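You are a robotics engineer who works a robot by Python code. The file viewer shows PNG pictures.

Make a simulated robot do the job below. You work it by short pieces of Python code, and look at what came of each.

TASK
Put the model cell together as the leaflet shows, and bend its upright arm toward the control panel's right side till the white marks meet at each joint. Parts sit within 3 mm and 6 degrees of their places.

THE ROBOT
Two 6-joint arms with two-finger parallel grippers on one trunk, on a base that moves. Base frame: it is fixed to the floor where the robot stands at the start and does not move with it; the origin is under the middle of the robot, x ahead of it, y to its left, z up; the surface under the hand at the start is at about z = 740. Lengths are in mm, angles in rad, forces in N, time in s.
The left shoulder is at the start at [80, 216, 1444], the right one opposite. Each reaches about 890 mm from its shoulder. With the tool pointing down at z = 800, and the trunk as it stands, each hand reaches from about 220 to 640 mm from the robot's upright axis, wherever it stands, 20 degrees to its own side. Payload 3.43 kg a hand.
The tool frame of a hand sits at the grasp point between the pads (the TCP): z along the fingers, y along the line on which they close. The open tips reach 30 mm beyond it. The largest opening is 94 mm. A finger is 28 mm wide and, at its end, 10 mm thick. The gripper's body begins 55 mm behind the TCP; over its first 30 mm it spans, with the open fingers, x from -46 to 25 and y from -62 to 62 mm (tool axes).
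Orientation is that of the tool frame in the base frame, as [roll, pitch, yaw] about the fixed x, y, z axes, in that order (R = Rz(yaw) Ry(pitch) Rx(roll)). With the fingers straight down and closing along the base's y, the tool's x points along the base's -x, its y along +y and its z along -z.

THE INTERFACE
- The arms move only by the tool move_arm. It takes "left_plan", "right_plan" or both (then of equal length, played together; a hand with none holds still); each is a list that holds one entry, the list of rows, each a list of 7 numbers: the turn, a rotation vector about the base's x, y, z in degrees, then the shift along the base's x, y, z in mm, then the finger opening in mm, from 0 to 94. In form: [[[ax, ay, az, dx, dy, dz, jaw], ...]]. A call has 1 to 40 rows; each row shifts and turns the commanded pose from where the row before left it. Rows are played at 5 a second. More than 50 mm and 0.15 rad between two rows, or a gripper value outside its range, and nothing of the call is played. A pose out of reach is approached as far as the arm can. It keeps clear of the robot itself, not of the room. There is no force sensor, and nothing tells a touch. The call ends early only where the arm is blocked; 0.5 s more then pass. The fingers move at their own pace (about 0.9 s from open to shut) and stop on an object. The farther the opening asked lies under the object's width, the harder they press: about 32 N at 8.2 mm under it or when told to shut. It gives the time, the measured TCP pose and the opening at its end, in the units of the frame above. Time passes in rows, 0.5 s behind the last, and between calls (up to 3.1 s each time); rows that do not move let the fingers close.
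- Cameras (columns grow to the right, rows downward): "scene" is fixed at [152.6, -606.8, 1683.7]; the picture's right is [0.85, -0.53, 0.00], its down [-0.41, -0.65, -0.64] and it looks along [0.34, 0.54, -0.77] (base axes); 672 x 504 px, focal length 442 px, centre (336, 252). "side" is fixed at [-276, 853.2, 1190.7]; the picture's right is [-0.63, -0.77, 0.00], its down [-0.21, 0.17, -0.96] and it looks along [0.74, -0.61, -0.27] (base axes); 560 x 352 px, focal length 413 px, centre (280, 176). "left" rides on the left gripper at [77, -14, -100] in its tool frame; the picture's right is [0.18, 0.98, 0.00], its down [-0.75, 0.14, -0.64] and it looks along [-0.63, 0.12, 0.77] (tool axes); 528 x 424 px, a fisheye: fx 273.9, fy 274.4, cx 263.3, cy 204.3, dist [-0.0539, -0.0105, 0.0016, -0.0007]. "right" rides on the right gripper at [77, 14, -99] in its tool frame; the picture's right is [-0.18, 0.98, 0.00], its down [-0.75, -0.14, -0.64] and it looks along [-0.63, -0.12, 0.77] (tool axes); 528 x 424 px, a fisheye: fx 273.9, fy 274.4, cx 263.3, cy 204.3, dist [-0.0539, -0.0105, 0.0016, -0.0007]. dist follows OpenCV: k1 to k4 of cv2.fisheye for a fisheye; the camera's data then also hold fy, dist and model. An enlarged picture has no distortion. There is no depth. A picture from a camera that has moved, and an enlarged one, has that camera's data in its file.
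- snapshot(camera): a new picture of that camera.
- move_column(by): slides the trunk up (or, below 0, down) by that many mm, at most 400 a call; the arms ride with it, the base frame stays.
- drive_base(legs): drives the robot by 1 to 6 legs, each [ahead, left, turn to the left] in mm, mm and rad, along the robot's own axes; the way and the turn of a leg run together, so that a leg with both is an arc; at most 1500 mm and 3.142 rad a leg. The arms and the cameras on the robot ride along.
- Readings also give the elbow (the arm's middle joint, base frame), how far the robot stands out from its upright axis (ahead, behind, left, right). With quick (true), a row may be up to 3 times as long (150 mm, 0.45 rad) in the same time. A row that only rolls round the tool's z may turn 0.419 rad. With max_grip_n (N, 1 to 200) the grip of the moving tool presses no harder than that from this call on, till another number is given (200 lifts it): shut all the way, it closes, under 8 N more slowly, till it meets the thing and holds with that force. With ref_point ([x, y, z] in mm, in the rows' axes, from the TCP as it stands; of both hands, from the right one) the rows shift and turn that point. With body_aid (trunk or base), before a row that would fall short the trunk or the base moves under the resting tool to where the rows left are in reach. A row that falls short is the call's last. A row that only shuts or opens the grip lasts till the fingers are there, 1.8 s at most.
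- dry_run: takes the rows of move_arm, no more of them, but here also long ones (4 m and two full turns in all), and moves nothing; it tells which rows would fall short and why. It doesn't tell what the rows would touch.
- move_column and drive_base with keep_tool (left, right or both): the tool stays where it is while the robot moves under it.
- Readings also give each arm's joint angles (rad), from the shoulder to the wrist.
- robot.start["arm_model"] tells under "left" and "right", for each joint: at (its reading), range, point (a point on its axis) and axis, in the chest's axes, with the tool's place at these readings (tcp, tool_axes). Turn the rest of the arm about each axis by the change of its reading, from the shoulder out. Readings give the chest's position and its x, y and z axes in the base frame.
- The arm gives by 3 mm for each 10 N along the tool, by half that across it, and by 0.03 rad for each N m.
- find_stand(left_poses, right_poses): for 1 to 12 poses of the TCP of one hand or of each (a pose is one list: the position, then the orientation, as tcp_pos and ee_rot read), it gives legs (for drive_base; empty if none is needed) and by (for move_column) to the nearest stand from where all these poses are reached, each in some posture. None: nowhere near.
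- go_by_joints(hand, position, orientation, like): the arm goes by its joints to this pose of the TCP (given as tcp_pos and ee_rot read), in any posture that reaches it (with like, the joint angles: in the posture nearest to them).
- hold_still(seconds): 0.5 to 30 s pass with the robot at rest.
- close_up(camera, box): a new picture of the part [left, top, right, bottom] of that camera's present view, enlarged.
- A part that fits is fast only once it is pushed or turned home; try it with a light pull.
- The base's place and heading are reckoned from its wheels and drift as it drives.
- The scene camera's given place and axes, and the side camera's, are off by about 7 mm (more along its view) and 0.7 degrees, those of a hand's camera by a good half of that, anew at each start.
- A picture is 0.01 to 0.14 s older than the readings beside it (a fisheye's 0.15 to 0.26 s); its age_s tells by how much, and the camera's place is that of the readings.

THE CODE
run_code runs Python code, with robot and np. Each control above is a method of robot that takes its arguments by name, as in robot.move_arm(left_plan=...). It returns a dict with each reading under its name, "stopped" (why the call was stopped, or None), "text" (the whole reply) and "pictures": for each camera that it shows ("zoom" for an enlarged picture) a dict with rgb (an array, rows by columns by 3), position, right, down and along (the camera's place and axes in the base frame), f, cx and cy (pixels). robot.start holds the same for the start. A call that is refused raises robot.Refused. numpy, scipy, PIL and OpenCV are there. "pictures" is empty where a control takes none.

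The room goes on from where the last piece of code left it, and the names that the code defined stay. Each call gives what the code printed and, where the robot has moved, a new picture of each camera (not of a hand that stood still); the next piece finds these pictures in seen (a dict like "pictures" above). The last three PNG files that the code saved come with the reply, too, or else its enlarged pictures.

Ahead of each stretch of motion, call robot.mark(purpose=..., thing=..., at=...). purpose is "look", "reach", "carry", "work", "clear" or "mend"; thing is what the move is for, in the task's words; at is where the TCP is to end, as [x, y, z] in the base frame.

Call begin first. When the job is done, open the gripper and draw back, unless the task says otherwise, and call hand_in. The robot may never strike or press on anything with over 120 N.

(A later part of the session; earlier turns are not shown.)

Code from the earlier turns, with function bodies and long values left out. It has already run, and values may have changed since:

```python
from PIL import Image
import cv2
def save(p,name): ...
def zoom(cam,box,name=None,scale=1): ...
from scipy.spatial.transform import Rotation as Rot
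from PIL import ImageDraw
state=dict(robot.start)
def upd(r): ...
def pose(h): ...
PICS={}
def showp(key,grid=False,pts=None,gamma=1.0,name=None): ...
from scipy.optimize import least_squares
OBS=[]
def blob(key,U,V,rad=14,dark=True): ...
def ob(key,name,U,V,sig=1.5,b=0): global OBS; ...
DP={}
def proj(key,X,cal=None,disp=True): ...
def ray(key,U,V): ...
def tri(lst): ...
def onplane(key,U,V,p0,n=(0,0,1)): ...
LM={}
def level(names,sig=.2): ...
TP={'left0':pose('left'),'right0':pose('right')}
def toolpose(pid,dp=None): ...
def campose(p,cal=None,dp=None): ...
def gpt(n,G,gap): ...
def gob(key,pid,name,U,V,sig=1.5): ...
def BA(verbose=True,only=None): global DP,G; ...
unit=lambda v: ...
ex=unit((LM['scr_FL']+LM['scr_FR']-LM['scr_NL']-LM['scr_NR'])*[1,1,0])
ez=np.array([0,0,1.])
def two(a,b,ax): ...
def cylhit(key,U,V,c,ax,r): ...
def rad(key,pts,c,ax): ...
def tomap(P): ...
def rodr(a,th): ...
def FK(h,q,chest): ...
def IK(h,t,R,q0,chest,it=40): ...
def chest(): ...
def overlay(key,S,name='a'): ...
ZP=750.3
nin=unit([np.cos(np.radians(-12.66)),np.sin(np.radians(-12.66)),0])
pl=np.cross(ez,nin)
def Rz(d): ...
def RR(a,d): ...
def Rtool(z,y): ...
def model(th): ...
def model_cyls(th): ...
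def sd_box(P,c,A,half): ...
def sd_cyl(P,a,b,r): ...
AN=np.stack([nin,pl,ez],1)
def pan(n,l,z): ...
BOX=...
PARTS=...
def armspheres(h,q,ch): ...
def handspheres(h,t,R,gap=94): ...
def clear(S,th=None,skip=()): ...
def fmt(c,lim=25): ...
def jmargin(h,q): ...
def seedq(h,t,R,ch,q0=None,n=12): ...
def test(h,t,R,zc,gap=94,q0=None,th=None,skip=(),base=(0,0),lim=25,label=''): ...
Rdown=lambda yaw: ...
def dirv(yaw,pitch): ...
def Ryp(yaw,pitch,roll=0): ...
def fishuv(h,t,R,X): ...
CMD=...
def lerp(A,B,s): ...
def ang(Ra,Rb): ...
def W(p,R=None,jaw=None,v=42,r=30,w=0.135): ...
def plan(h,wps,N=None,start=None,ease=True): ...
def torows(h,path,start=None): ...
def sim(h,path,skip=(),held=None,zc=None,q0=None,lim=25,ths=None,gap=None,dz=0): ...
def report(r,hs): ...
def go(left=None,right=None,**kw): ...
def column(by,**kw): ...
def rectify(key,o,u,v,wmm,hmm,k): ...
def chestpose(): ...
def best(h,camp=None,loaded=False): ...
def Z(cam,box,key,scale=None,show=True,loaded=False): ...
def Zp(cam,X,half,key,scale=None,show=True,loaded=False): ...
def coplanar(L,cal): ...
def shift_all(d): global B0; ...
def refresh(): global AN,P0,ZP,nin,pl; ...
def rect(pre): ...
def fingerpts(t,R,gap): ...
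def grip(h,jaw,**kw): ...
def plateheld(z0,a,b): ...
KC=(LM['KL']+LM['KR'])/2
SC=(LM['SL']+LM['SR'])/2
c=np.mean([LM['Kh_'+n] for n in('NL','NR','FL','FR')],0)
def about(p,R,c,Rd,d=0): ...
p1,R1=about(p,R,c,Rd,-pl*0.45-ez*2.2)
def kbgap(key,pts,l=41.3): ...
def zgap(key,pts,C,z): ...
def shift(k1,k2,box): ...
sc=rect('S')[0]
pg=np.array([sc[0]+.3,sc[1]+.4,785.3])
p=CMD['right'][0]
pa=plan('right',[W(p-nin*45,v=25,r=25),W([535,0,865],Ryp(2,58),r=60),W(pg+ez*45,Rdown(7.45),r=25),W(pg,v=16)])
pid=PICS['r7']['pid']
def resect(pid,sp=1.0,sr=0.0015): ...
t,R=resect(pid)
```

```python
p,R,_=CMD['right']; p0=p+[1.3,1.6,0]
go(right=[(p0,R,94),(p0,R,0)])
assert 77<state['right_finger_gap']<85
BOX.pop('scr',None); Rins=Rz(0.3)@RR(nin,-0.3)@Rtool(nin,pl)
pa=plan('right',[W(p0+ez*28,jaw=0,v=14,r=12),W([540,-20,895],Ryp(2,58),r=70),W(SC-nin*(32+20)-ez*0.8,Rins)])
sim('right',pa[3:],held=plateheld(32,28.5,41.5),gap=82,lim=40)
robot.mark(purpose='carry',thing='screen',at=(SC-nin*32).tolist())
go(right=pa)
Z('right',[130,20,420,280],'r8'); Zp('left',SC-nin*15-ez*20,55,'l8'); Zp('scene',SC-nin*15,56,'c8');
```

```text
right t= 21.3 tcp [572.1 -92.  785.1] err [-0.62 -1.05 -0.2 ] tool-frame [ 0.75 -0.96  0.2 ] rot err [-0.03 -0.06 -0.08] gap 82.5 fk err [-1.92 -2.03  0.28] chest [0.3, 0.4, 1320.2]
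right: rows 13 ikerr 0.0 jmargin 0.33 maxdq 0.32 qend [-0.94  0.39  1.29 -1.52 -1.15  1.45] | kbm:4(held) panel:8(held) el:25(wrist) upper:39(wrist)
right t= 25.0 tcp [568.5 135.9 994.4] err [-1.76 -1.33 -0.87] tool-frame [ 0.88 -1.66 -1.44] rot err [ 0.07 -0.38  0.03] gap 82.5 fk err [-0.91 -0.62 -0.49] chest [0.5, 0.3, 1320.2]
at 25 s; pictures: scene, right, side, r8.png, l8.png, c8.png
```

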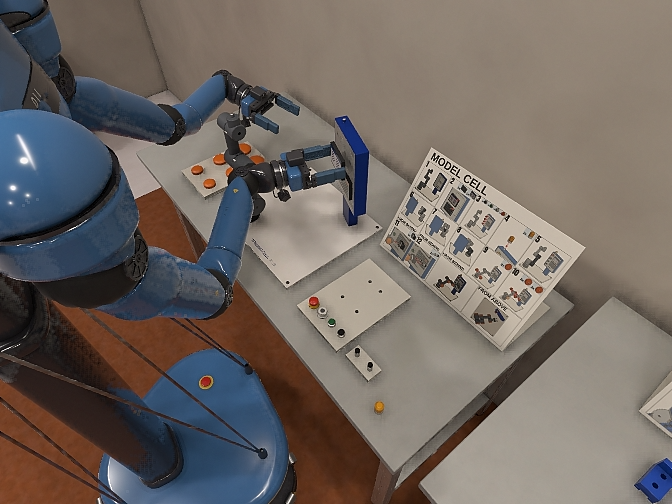

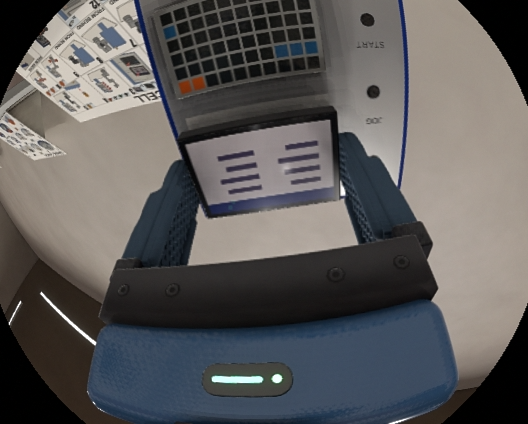

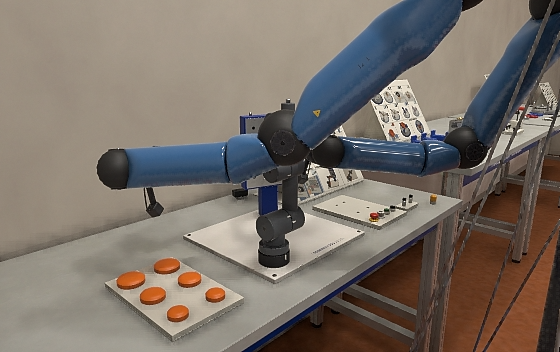

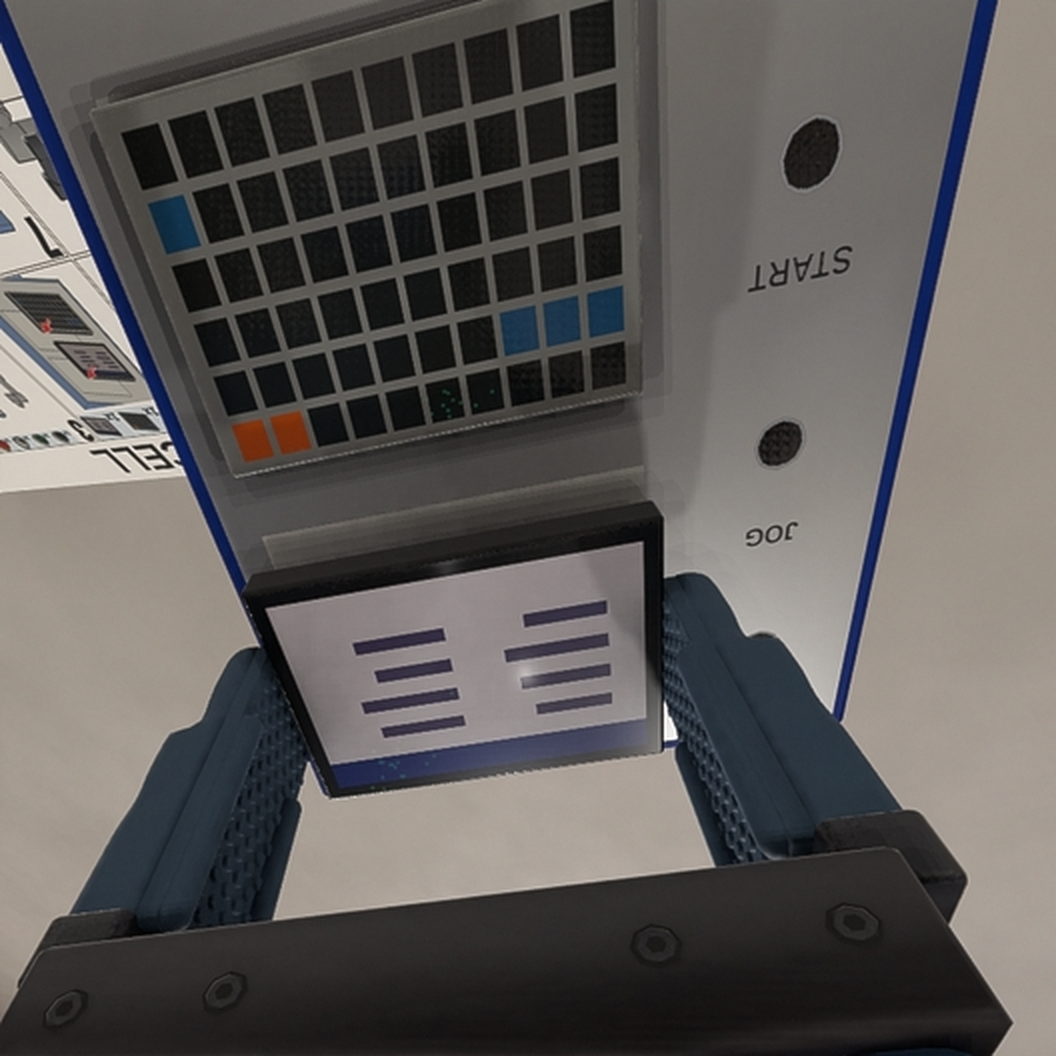

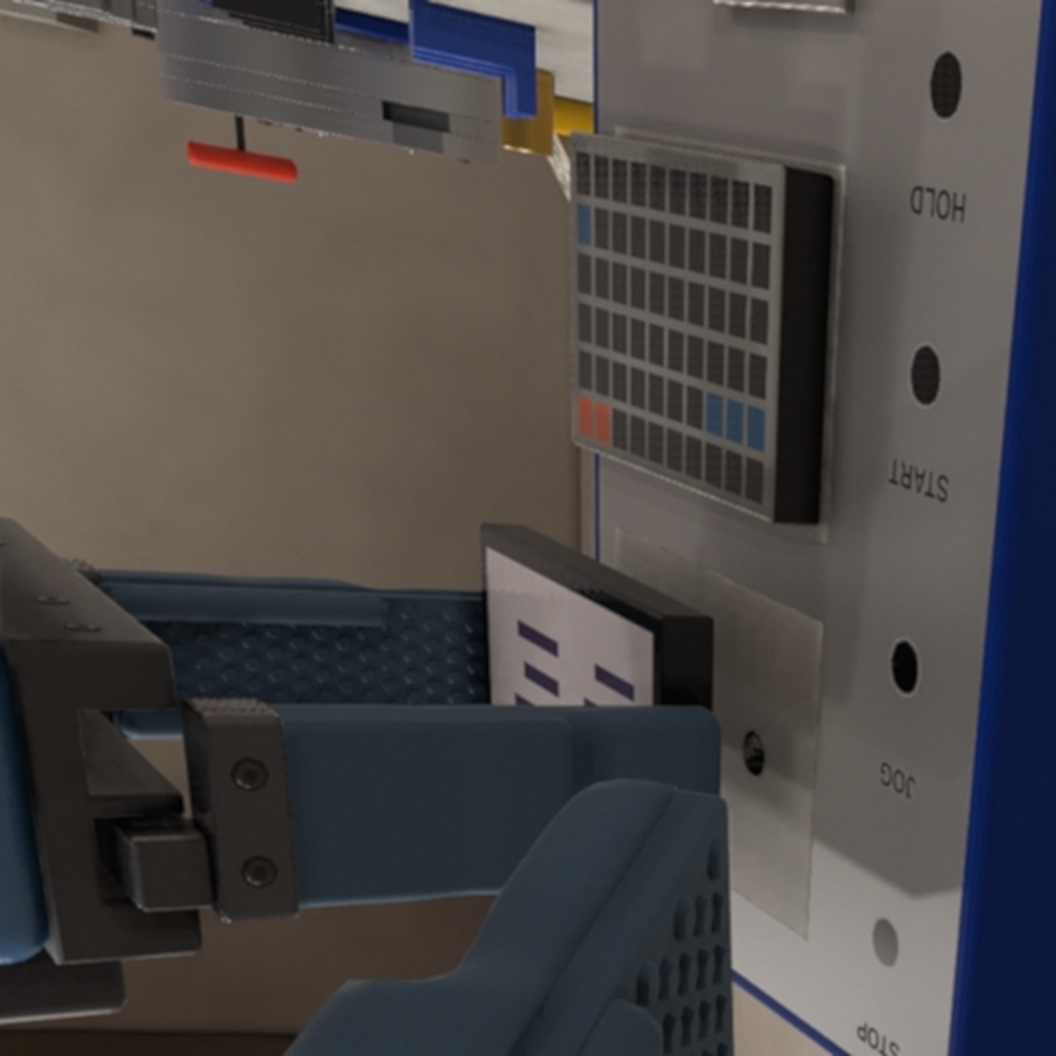

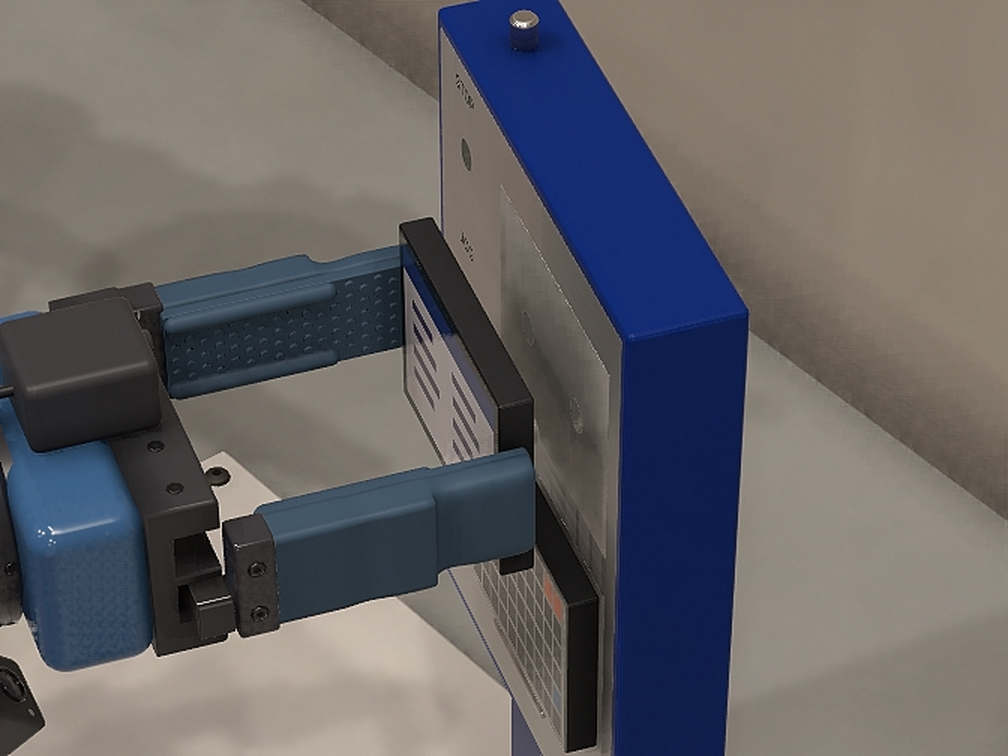

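```python
for n,q in dict(START=(811,154),JOG=(780,443)).items(): ob('r8',n,*q,sig=1.2,b=45 if n=='START' else 32)
for n,q in dict(HOLD=(946,85),START=(926,375),JOG=(904,667),STOP=(886,942)).items(): ob('l8',n,*q,sig=1.5)
for k,d in dict(r8=dict(FR=(234,477),FL=(639,394)),l8=dict(FR=(573,443),FL=(774,521),NL=(785,166),NR=(569,133)),c8=dict(FR=(565,604),NR=(565,752))).items():
    for n,q in d.items(): ob(k,'Km_'+n,*q,sig=2.5)
for k,d in dict(r8=dict(NR=(244,595),NL=(663,518),FR=(330,797),FL=(662,751)),l8=dict(NL=(664,617),NR=(481,526)),c8=dict(FL=(400,225),FR=(498,408),NR=(500,574))).items():
    for n,q in d.items(): ob(k,'Sh_'+n,*q,sig=2.5)
BA(verbose=False); refresh(); KC=(LM['KL']+LM['KR'])/2; SC=(LM['SL']+LM['SR'])/2
for n in('NL','NR','FL','FR'): print(n,(LM['Sh_'+n]-SC)@AN,(LM['Km_'+n]-KC)@AN)
c=np.mean([LM['Sh_'+n] for n in('NL','NR','FL','FR')],0); t,R=toolpose(PICS['r8']['pid']); print('centre',(c-SC)@AN,'in tool',R.T@(c-t),'tool-cmd',t-CMD['right'][0],'tool rot vs panel',np.degrees(Rot.from_matrix(R@Rtool(nin,pl).T).as_rotvec())@AN)
```

```text
rms 0.37505037812613345 G [ 24.37  21.51  39.15 -64.18  13.55   0.53  29.64  25.77   6.46 -88.96]
scene [5.54 1.47 0.99] [ 0.06 -1.08 -0.27] sd [1.42 1.16 1.13] [0.06 0.07 0.05]
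side [1.56 0.74 0.72] [ 0.33  0.03 -0.03] sd [1.35 1.2  1.27] [0.06 0.07 0.06]
left [-2.33 -6.02  6.95] [ 0.08 -0.1   0.03] sd [0.16 0.35 0.34] [0.07 0.07 0.06]
right [-0.72 -0.98 -3.23] [-0.15  0.13 -0.03] sd [0.16 0.37 0.33] [0.1  0.09 0.07]
panel yaw -12.532464750125648 P0 [ 636.86  197.01 1016.97] ZP 752.7844563174126
Traceback (most recent call last):
  File "code35", line 9, in <module>
    for n in('NL','NR','FL','FR'): print(n,(LM['Sh_'+n]-SC)@AN,(LM['Km_'+n]-KC)@AN)
                                                                ~~^^^^^^^^^
KeyError: 'Km_NL'
at 25 s; pictures: none, as the robot has not moved
```

```python
def fitrect(pre,C,w,hh):
    cs=dict(NL=(w/2,-hh/2),NR=(-w/2,-hh/2),FL=(w/2,hh/2),FR=(-w/2,hh/2)); obs=[o for o in OBS if o[1].startswith(pre)]
    def f(x):
        R=Rot.from_rotvec(x[3:]).as_matrix()
        return np.concatenate([(proj(o[0],C+AN@(x[:3]+R@[0,*cs[o[1][-2:]]]),disp=False)[0]-o[2:4])/o[4] for o in obs])
    s=least_squares(f,np.array([-20,0,0,0,0,0.]),x_scale=[1,1,1,.01,.01,.01]); print(pre,s.x[:3],np.degrees(s.x[3:]),np.sqrt(np.mean(s.fun**2)).round(2)); return s.x
fitrect('Km_',KC,82.6,55.2); xs=fitrect('Sh_',SC,82.8,57.2)
t,R=toolpose(PICS['r8']['pid']); print('tool-cmd',t-CMD['right'][0],'tool rot vs panel',np.degrees(Rot.from_matrix(R@Rtool(nin,pl).T).as_rotvec())@AN)
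```

```text
Km_ [-9.59 -0.09  0.09] [-0.46 -0.   -0.48] 0.29
Sh_ [-29.2    0.04  -1.64] [-0.16 -0.18  0.23] 0.56
tool-cmd [-0.79  0.01 -0.98] tool rot vs panel [-0.16 -0.24  0.37]
at 25 s; pictures: none, as the robot has not moved
```

```python
def press(h,p1,R1,ax,dist,over=5,thing='',pull=2.3):
    pa=plan(h,[W(p1+ax*max(dist-12,2),R1,v=8,r=2),W(p1+ax*(dist+over),v=4)])
    robot.mark(purpose='work',thing=thing,at=(p1+ax*dist).tolist())
    go(**{h:pa}); t1=pose(h)[0]; d=(t1-CMD[h][0])@ax; print('give along axis',round(d,1),'travel',round((t1-p1)@ax,1),'of',round(dist,1))
    return d
def pull(h,ax,d):
    t1=pose(h)[0]; go(**{h:plan(h,[W(CMD[h][0]-ax*d,v=5)])}); print('moved in pull',round((pose(h)[0]-t1)@ax,2))
p,R,_=CMD['right']; p1=p+ez*1.55
d=press('right',p1,Rz(-0.2)@R,nin,19.7,thing='screen')
if d>-8: pull('right',nin,7.3)
Zp('scene',SC-nin*15,56,'c9');
```

```text
right t= 26.4 tcp [589.5 132.1 996.2] err [-4.87  0.23 -0.62] tool-frame [ 0.63 -0.82 -4.81] rot err [ 0.25 -0.08 -0.06] gap 82.5 fk err [-4.02  0.31 -0.8 ] chest [-1.4, 0.5, 1320.6]
give along axis -4.8 travel 19.9 of 19.7
right t= 27.1 tcp [589.4 132.1 996.2] err [ 2.16 -1.35 -0.62] tool-frame [ 0.63 -0.85  2.4 ] rot err [ 0.25 -0.09 -0.12] gap 82.5 fk err [ 0.2  -0.92  0.56] chest [1.3, -0.1, 1320.1]
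moved in pull -0.1
at 27 s; pictures: scene, right, side, c9.png
```

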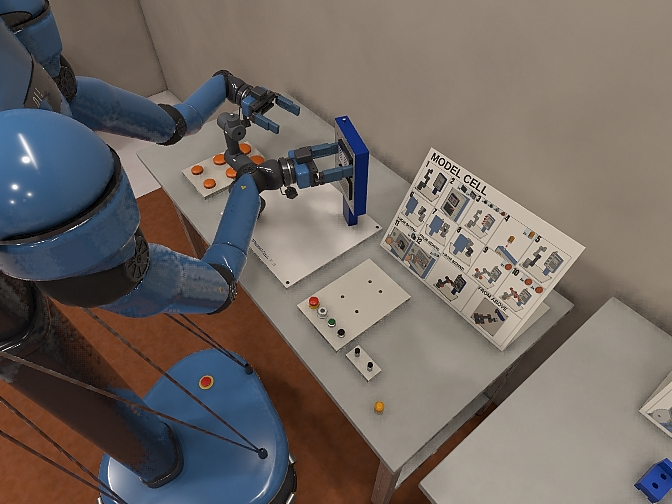

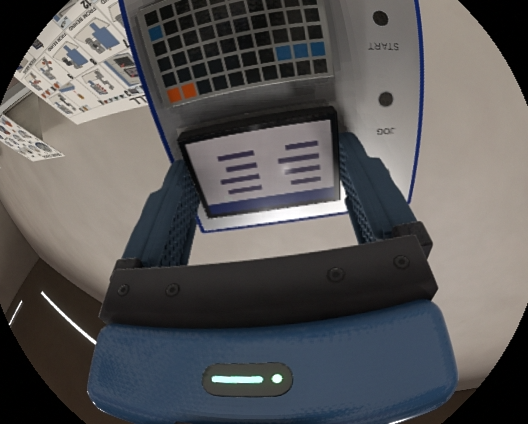

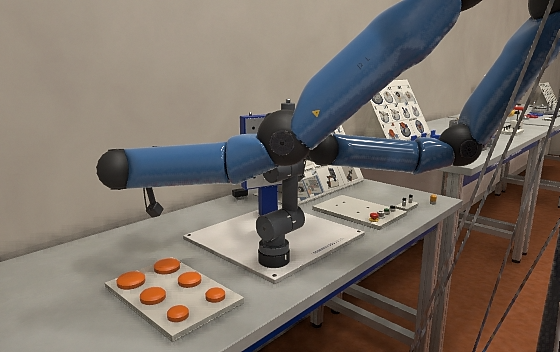

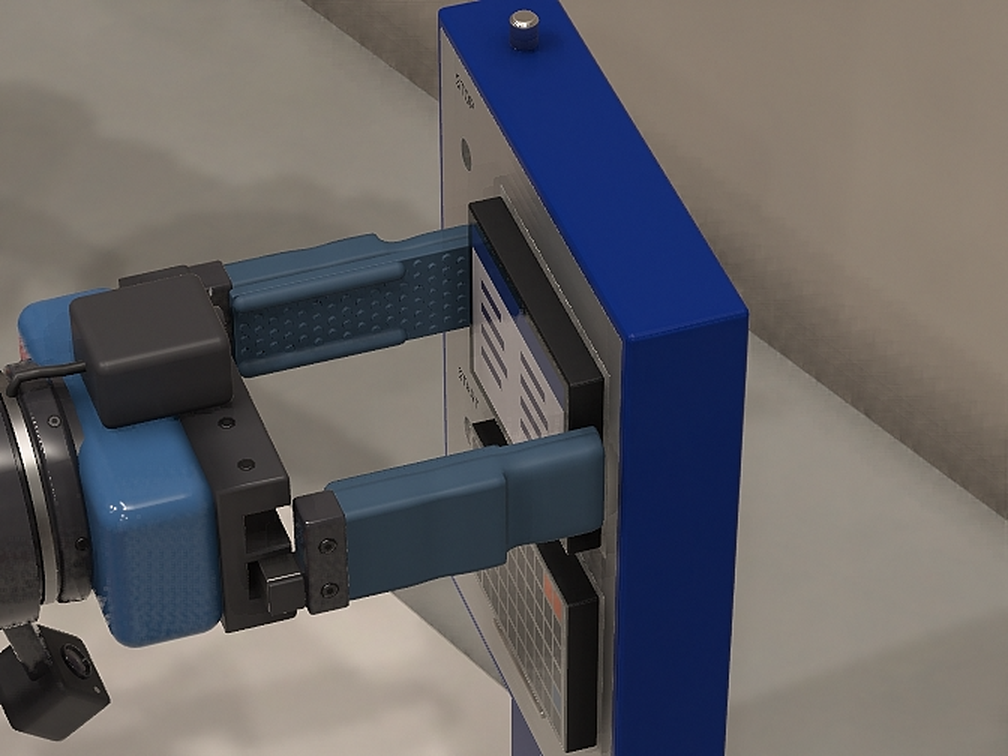

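```python
def circ(c,ax,r,n=48):
    ax=unit(ax); u=unit(np.cross(ax,[0.3,0.5,0.81])); v=np.cross(ax,u); a=np.linspace(0,2*np.pi,n)
    return c+r*(np.outer(np.cos(a),u)+np.outer(np.sin(a),v))
def draw(key,curves,name='a',crop=None,mag=1,gamma=1,rot=False):
    p=PICS[key]; s=p['scale']; a=p['rgb']
    if gamma!=1: a=(255*(a/255.)**gamma).astype(np.uint8)
    im=Image.fromarray(a); im=im.resize((int(im.width*s*mag),int(im.height*s*mag)),Image.LANCZOS); d=ImageDraw.Draw(im)
    for C in curves:
        uv=proj(key,C)*mag
        if len(uv)==1: u,v=uv[0]; d.line([u-6,v,u+6,v],fill=(0,255,255)); d.line([u,v-6,u,v+6],fill=(0,255,255))
        else:
            for u,v in uv: d.ellipse([u-1,v-1,u+.5,v+.5],fill=(0,255,0))
    if crop: im=im.crop([int(c*mag) for c in crop])
    if name: im.save(name+'.png')
    return im
PROF={'red':[(13.5,0),(13.5,2),(12,11),(12,17.5)],'jog':[(13,0),(13,2),(11,2),(11,16),(9.5,17.5)],'green':[(9.3,0),(9.3,7),(7.7,8),(7.7,14),(6.3,15.3)],'black':[(10,0),(10,7),(8.2,8),(8.2,14),(6.8,15.3)]}
for n in PROF: PARTS[n]=LM[n+'_t']*[1,1,0]; print(n,LM[n+'_t'],LM[n+'_t'][2]-ZP)
cv=[circ(PARTS[n]+ez*(ZP+z),ez,r) for n in PROF for r,z in PROF[n]]
draw('s2',cv,'a',crop=(600,300,980,540),mag=3); draw('r1',cv,'b',crop=(100,60,900,420),mag=1.4)
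```

```text
red [410.63 -59.81 773.46] 20.671671067914758
jog [415.5  -95.3  770.35] 17.563139499745944
green [ 419.75 -130.84  768.52] 15.73057991822941
black [ 424.72 -166.54  767.95] 15.16941917651036
at 27 s; pictures: a.png, b.png
```

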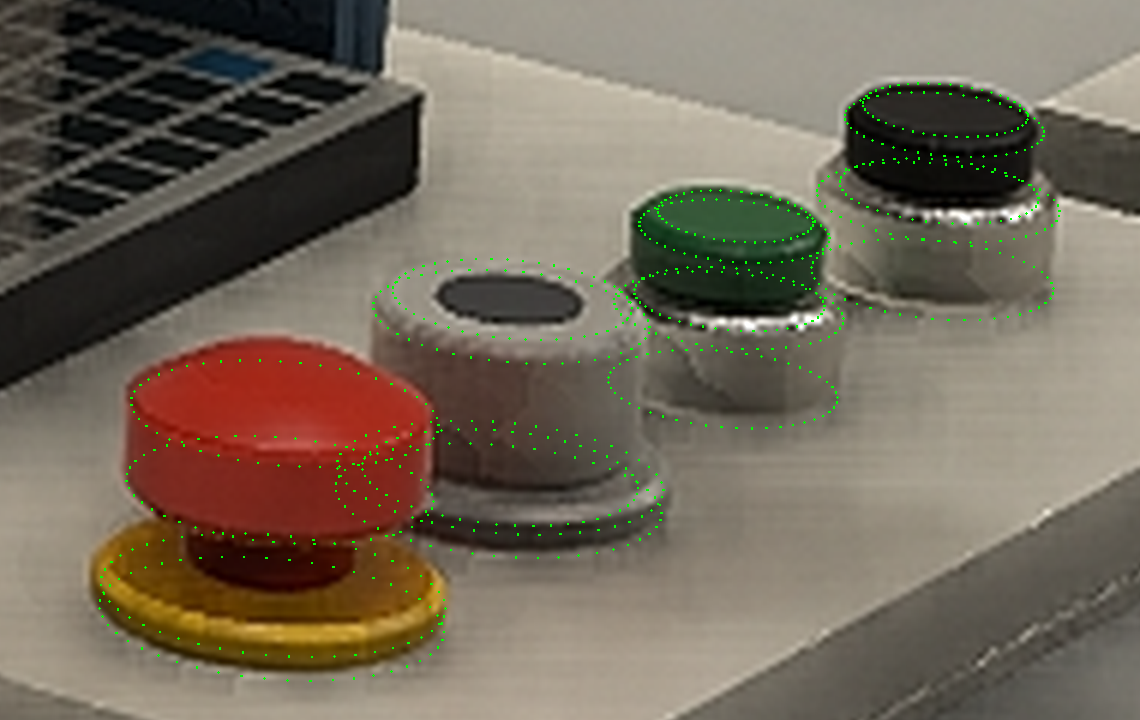

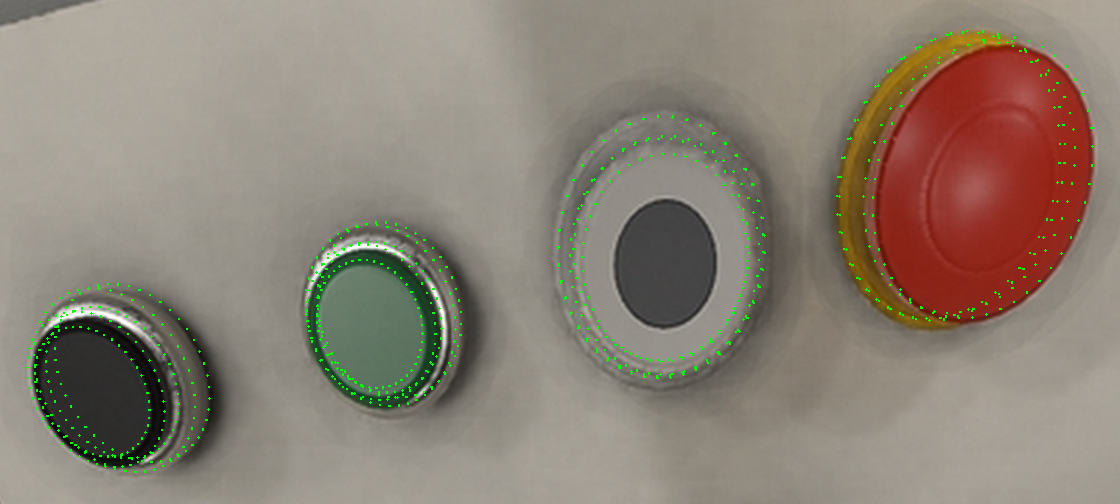

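```python
BOX['scm']=(SC-nin*4.7,AN,np.array([4.7,41.5,28.6]))
def tiltgrasp(beta,h,e):
    b=np.radians(beta); u=np.array([np.sin(b),0,np.cos(b)]); w=np.array([np.cos(b),0,-np.sin(b)])
    return np.array([14,0,30.])+u*h-w*e, u
BETA=21
RP=Rtool(RR(ex,BETA)@-ez,-ex); RI=Rtool(Rz(BETA)@nin,-ez)
GR={'black':(1.0,4.5,20),'green':(1.0,4.5,18.6),'jog':(3.6,6,22),'red':(5,8,24)}
HOLE={'black':'HOLD','green':'START','jog':'JOG','red':'STOP'}
OFF={'right':np.array([-1.2,-1.3,-0.3]),'left':np.zeros(3)}
def reach_button(n,run=True,back=35):
    h,e,dia=GR[n]; pb,u=tiltgrasp(BETA,h+.7,e); pg=PARTS[n]+ez*ZP-RP@pb-OFF['right']; p=CMD['right'][0]; jaw=dia+14
    pa=plan('right',[W(p-nin*back,v=25,r=20),W([490,-10,min(p[2],900)-15],Rtool(dirv(30,45),[-.6,-.1,-.6]),jaw=jaw,r=70),W(pg+ez*45,RP,r=25),W(pg,v=16)])
    sim('right',pa[2:],lim=22)
    if run:
        robot.mark(purpose='reach',thing=n+' button',at=pg.tolist()); go(right=pa); Z('right',[170,70,370,250],'rp')
    return pa
pa=reach_button('black',run=False,back=42)
print([round(np.degrees(ang(a[1],b[1])),1) for a,b in zip(pa,pa[1:])], np.degrees(ang(pa[0][1],pa[-1][1])))
```

```text
right: rows 23 ikerr 0.1 jmargin 0.10 maxdq 0.27 qend [ 0.07  0.    1.75  0.37 -1.81 -1.69] | tray:3(finger) black:5(finger) green:13(finger) table:14(finger)
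[np.float64(1.0), np.float64(6.0), np.float64(7.4), np.float64(7.4), np.float64(7.4), np.float64(7.4), np.float64(7.4), np.float64(7.4), np.float64(7.4), np.float64(7.4), np.float64(7.4), np.float64(7.4), np.float64(7.4), np.float64(7.4), np.float64(7.4), np.float64(7.4), np.float64(7.4), np.float64(7.4), np.float64(7.4), np.float64(6.4), np.float64(3.6), np.float64(1.1), np.float64(0.0), np.float64(0.0)] 123.24860539971417
at 27 s; pictures: none, as the robot has not moved
```

```python
def slerp(Ra,Rb,s): return lerp((np.zeros(3),Ra),(np.zeros(3),Rb),s)[1]
def reach_button(n,run=True,back=35):
    h,e,dia=GR[n]; pb,u=tiltgrasp(BETA,h+.7,e); pg=PARTS[n]+ez*ZP-RP@pb-OFF['right']; p,R,_=CMD['right']; jaw=dia+14
    a=p-nin*back; b=pg+ez*45; mid=(a+b)/2+[-15,0,15]
    pa=plan('right',[W(a,v=25,r=20),W(mid,slerp(R,RP,.5),jaw=jaw,r=70),W(b,RP,r=25),W(pg,v=16)])
    sim('right',pa[2:],lim=22)
    if run:
        robot.mark(purpose='reach',thing=n+' button',at=pg.tolist()); go(right=pa); Z('right',[170,70,370,250],'rp')
    return pa
CMD['right'][2]=94
pa=reach_button('black',run=False,back=42); CMD['right'][2]=0
print(robot.dry_run(right_plan=[torows('right',pa)])['text'])
```

```text
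right: rows 20 ikerr 0.1 jmargin 0.10 maxdq 0.29 qend [ 0.07  0.    1.75  0.37 -1.81 -1.69] | tray:3(finger) black:5(finger) green:13(finger) table:14(finger)
every row is in reach
at 27 s; pictures: scene, side
```

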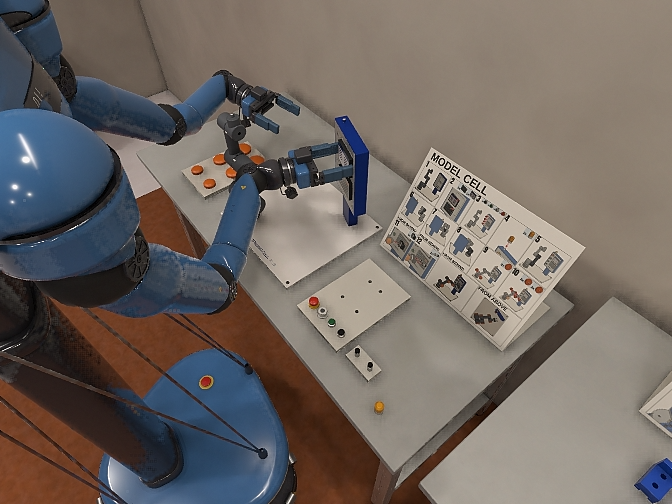

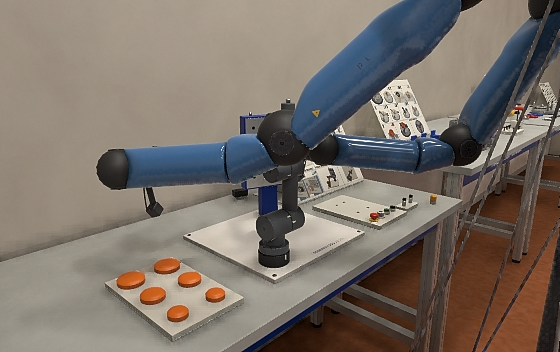

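```python
robot.mark(purpose='clear',thing='screen',at=(CMD['right'][0]-nin*40).tolist())
grip('right',94)
reach_button('black',back=42)
def bcurves(n,Pb,u): return [circ(Pb-u*z,u,r) for r,z in PROF[n]]
draw('rp',[c for n in PROF for c in bcurves(n,PARTS[n]+ez*ZP,-ez)],'a')
```

```text
right t= 28.1 tcp [585.8 131.8 995.8] err [-1.44 -1.65 -1.02] tool-frame [ 1.03 -1.92 -1.06] rot err [ 0.14 -0.11 -0.17] gap 94.2 fk err [-1.52 -1.36  0.04] chest [0.7, -0.5, 1320.5]
right: rows 20 ikerr 0.1 jmargin 0.10 maxdq 0.29 qend [ 0.07  0.    1.75  0.37 -1.81 -1.69] | tray:3(finger) black:5(finger) green:13(finger) table:14(finger)
right t= 32.7 tcp [ 426.6 -167.9  787.7] err [ 0.4  -0.49 -0.11] tool-frame [ 0.54 -0.34 -0.09] rot err [-0.03 -0.04 -0.14] gap 34.3 fk err [-0.1  -1.33  0.54] chest [0.7, -0.6, 1320.5]
at 33 s; pictures: scene, right, side, rp.png, a.png
```

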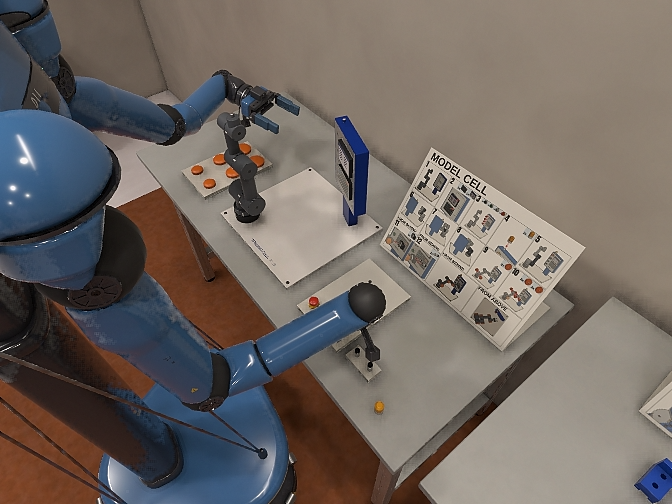

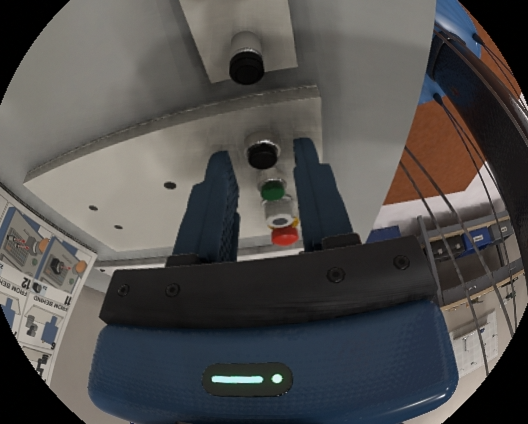

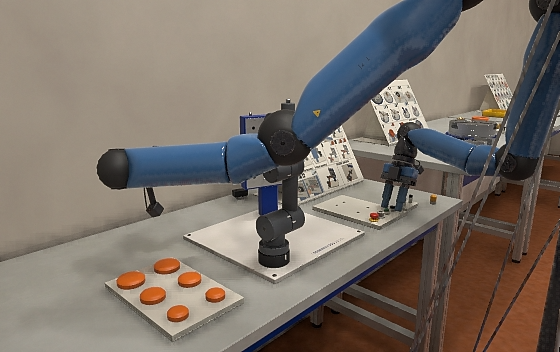

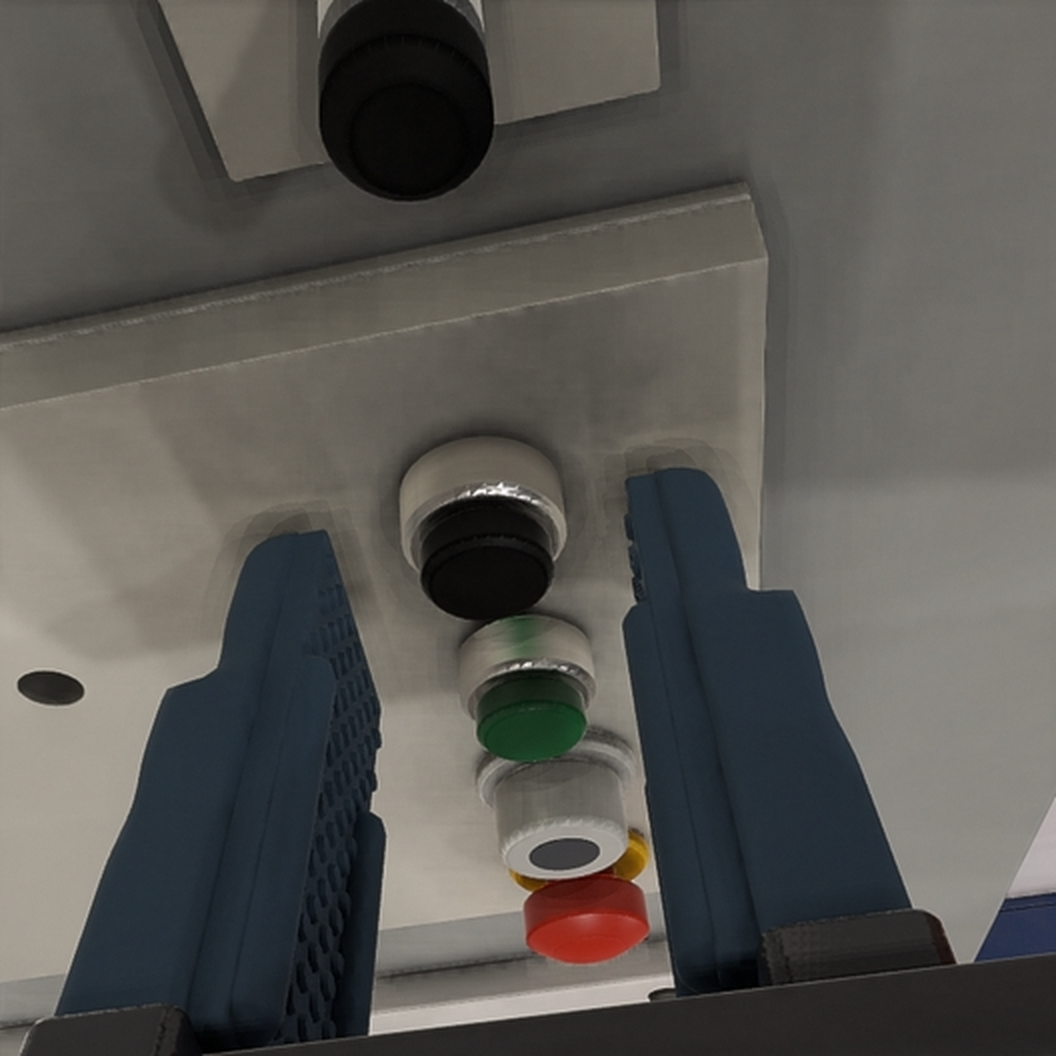

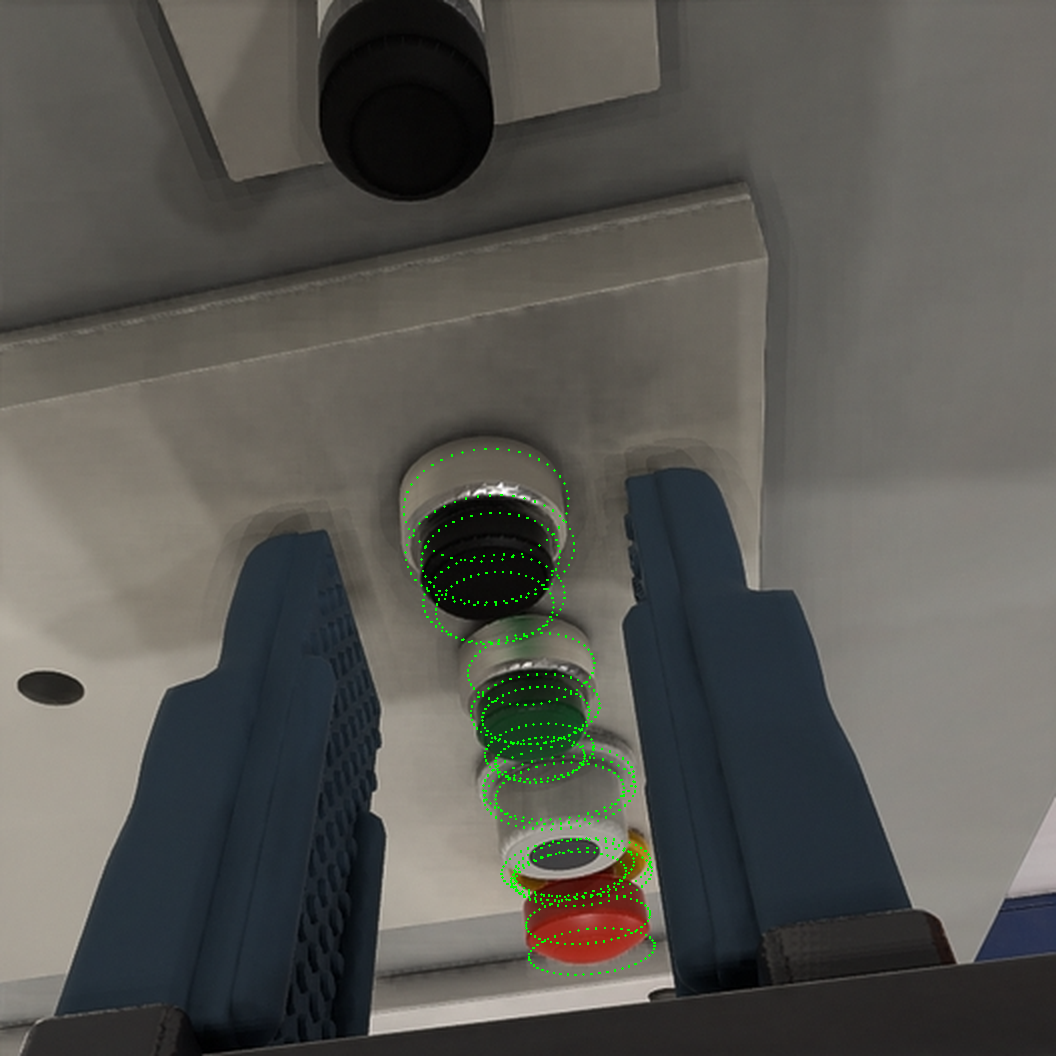

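```python
PICS['r10']=PICS['rp']; pid=PICS['r10']['pid']
Zp('side',PARTS['black']+ez*785,47,'s10')
Z('right',[10,0,400,260],'r10b')
showp('r10',gamma=0.5,name='a')
```

```text
at 33 s; pictures: s10.png, r10b.png, a.png
```

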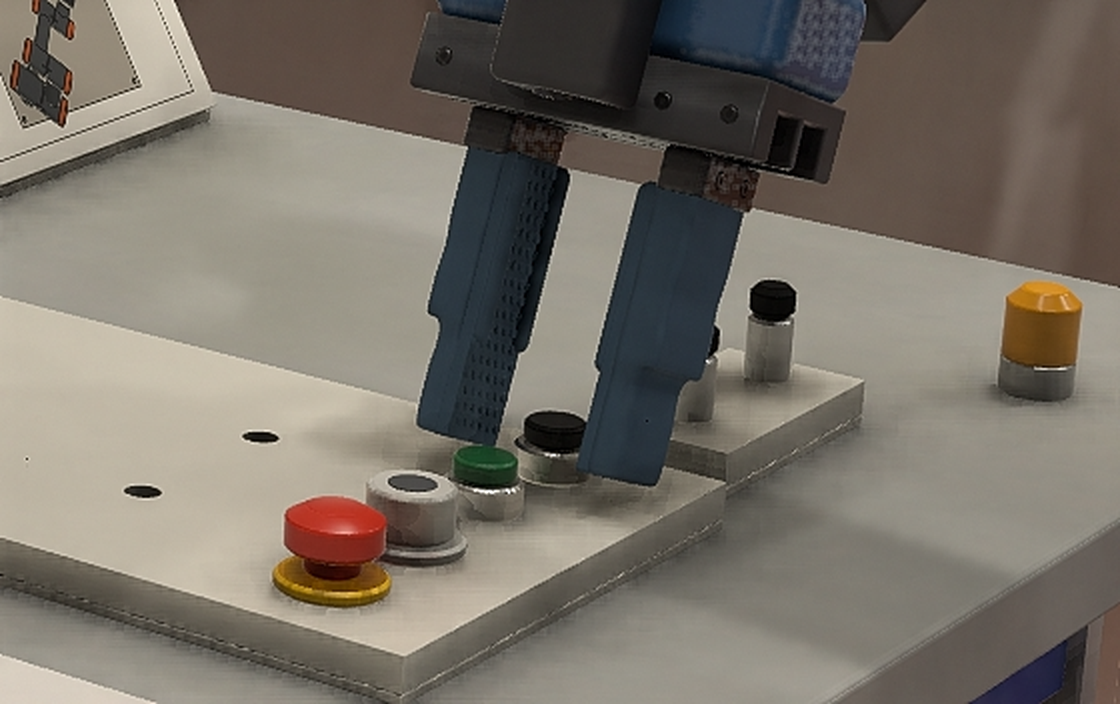

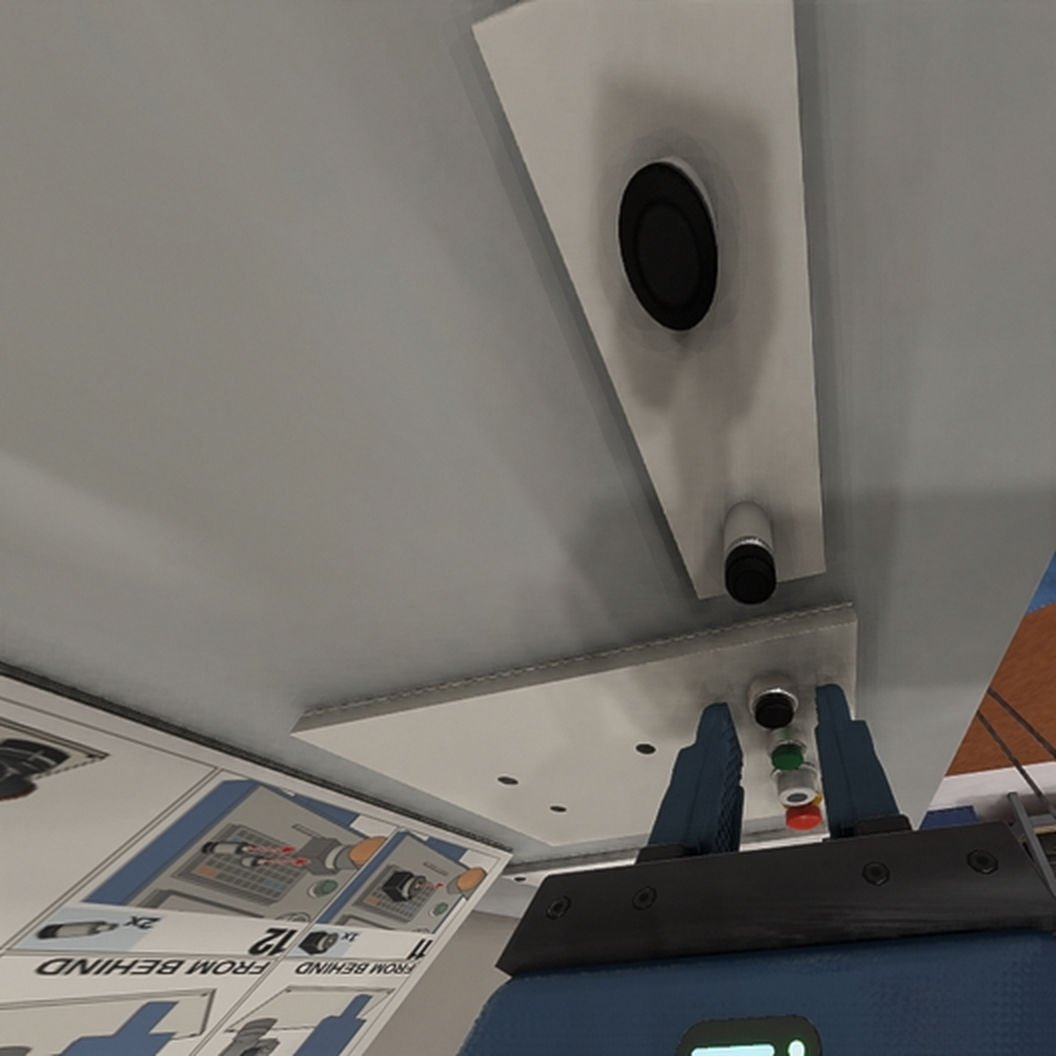

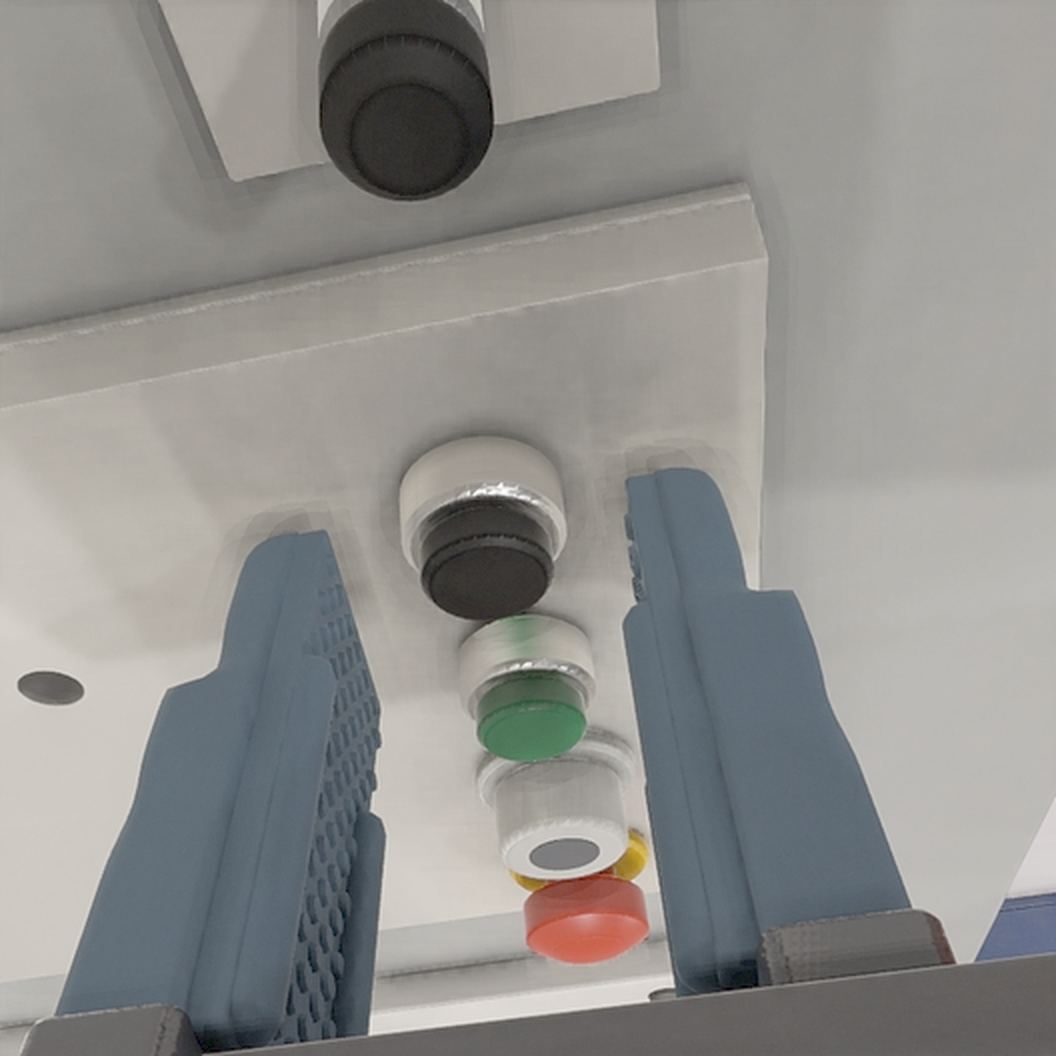

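```python
for n,q in dict(T1_NR=(767,259),jog_t=(564,854),green_t=(532,734),black_t=(487,582),f1_t=(410,140),FT_FL=(232,181),FT_NL=(660,90),th_KR=(51,688)).items(): ob('r10',n,*q,sig=2)
for n,q in dict(T1_FR=(291,733),FT_FR=(473,26),f2_t=(667,255),th_KR=(645,749),th_SR=(508,780),th_SL=(558,809),scr_FR=(519,879)).items(): ob('r10b',n,*q,sig=2.5 if n=='f2_t' else 1.5)
for n,q in dict(th_KR=(260,437),th_KL=(143,491),jog_t=(411,483),T1_NR=(725,484),T1_NL=(404,656),FT_NR=(864,381),FT_NL=(725,453),FT_FR=(731,349),f2_t=(773,285),lamp_t=(1044,286)).items(): ob('s10',n,*q,sig=1.5)
for n,q in dict(f1_t=(426,133),f2_t=(542,261),lamp_t=(626,633),FT_FL=(437,90),FT_NL=(319,179),FT_NR=(525,412),FT_FR=(644,315)).items(): ob('c_parts2',n,*q,sig=1.5)
ob('r7','th_KR',210,239,2); ob('r7','th_KL',564,150,2); ob('s_parts','f1_t',756,256,2)
for n,q in zip(('b-','a-','a+','b+'),((558,908),(645,897),(876,874),(983,861))): gob('r10b',pid,n,*q,sig=2)
_g=gpt
def gpt(n,G,gap):
    if n[0] in'AB': v=_g(n[0].lower()+n[1],G,gap); return v*[-1,1,1]
    return _g(n,G,gap)
for n,q in zip(('B-','A+','B+'),((444,55),(662,100),(730,114))): gob('s10',pid,n,*q,sig=2)
BA(only=['STOP','KL','T1_NR','black_t','green_t','jog_t','red_t','f1_t','f2_t','lamp_t','th_KR']); refresh()
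t,R=toolpose(pid); print('tool-cmd',t-CMD['right'][0]); 
for n in PROF: PARTS[n]=LM[n+'_t']*[1,1,0]
print(R.T@(PARTS['black']+ez*ZP-t),tiltgrasp(BETA,1.0,4.5)[0])
draw('r10',[c for n in PROF for c in bcurves(n,PARTS[n]+ez*ZP,-ez)],'a',gamma=.6,crop=(300,400,700,1000),mag=1.6)
```

```text
big ('c_parts2', 'FT_FR') [-2.54 -0.85]
  big ('r10', 'jog_t') [0.59 2.84]
  big ('s10', 'B-') [ 0.71 -3.51]
  big ('s10', 'A+') [ 1.1  -3.57]
  big ('s10', 'B+') [ 0.33 -3.76]
rms 0.5657047187107382 G [ 24.23  21.59  39.34 -64.18  13.57   0.56  29.58  25.62   6.45 -89.07]
scene [6.32 1.95 1.16] [ 0.08 -1.11 -0.29] sd [1.32 1.12 0.95] [0.06 0.07 0.04]
side [ 2.12  1.15 -0.44] [ 0.35 -0.   -0.01] sd [1.25 1.16 1.17] [0.06 0.06 0.05]
left [-2.4  -6.02  6.81] [ 0.08 -0.08  0.04] sd [0.16 0.32 0.33] [0.07 0.06 0.06]
right [-0.64 -1.04 -3.5 ] [-0.23  0.1  -0.02] sd [0.15 0.34 0.3 ] [0.09 0.08 0.06]
left0 [-0.09 -0.05 -0.13] [-0.04 -0.02  0.01]
left1 [ 0.12  0.07 -0.42] [0.04 0.02 0.02]
left2 [0.04 0.16 0.11] [-0.01 -0.02  0.01]
left5 [0.07 0.07 0.15] [-0.01 -0.01  0.01]
right0 [-0.15  0.17  0.22] [0.03 0.08 0.03]
right1 [ 0.16 -0.23 -0.33] [-0.01  0.01  0.02]
right2 [ 0.69  0.25 -0.11] [ 0.07 -0.1   0.02]
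right3 [ 0.01 -0.45 -0.01] [ 0.01  0.01 -0.02]
right4 [-0.94 -0.13 -0.19] [-0.    0.01 -0.01]
right5 [ 0.07  0.09 -0.08] [-0.01  0.01 -0.  ]
right6 [-0.16  0.03  2.09] [-0.02 -0.02 -0.08]
KL [627.15 153.23 921.12] [0.27 0.36 0.36]
STOP [ 636.88  197.07 1016.95] [0.26 0.27 0.38]
T1_NR [ 394.51 -196.85  752.2 ] [0.36 0.4  0.48]
black_t [ 425.17 -167.11  766.76] [0.33 0.41 0.52]
f1_t [ 428.21 -230.69  779.66] [0.33 0.49 0.74]
f2_t [ 434.   -273.63  779.64] [0.38 0.35 0.6 ]
green_t [ 420.21 -131.38  766.48] [0.32 0.34 0.56]
jog_t [415.78 -95.37 769.4 ] [0.3  0.3  0.53]
lamp_t [ 402.54 -357.2   769.98] [0.49 0.5  0.65]
red_t [410.81 -59.84 773.17] [0.37 0.47 1.  ]
th_KR [ 491.07 -131.73  752.16] [0.34 0.37 0.51]
panel yaw -12.517011182391943 P0 [ 636.87  197.08 1016.95] ZP 752.4138637304234
tool-cmd [-0.47 -0.77  1.94]
[12.27  0.49 35.28] [10.16  0.   32.55]
at 33 s; pictures: a.png
```

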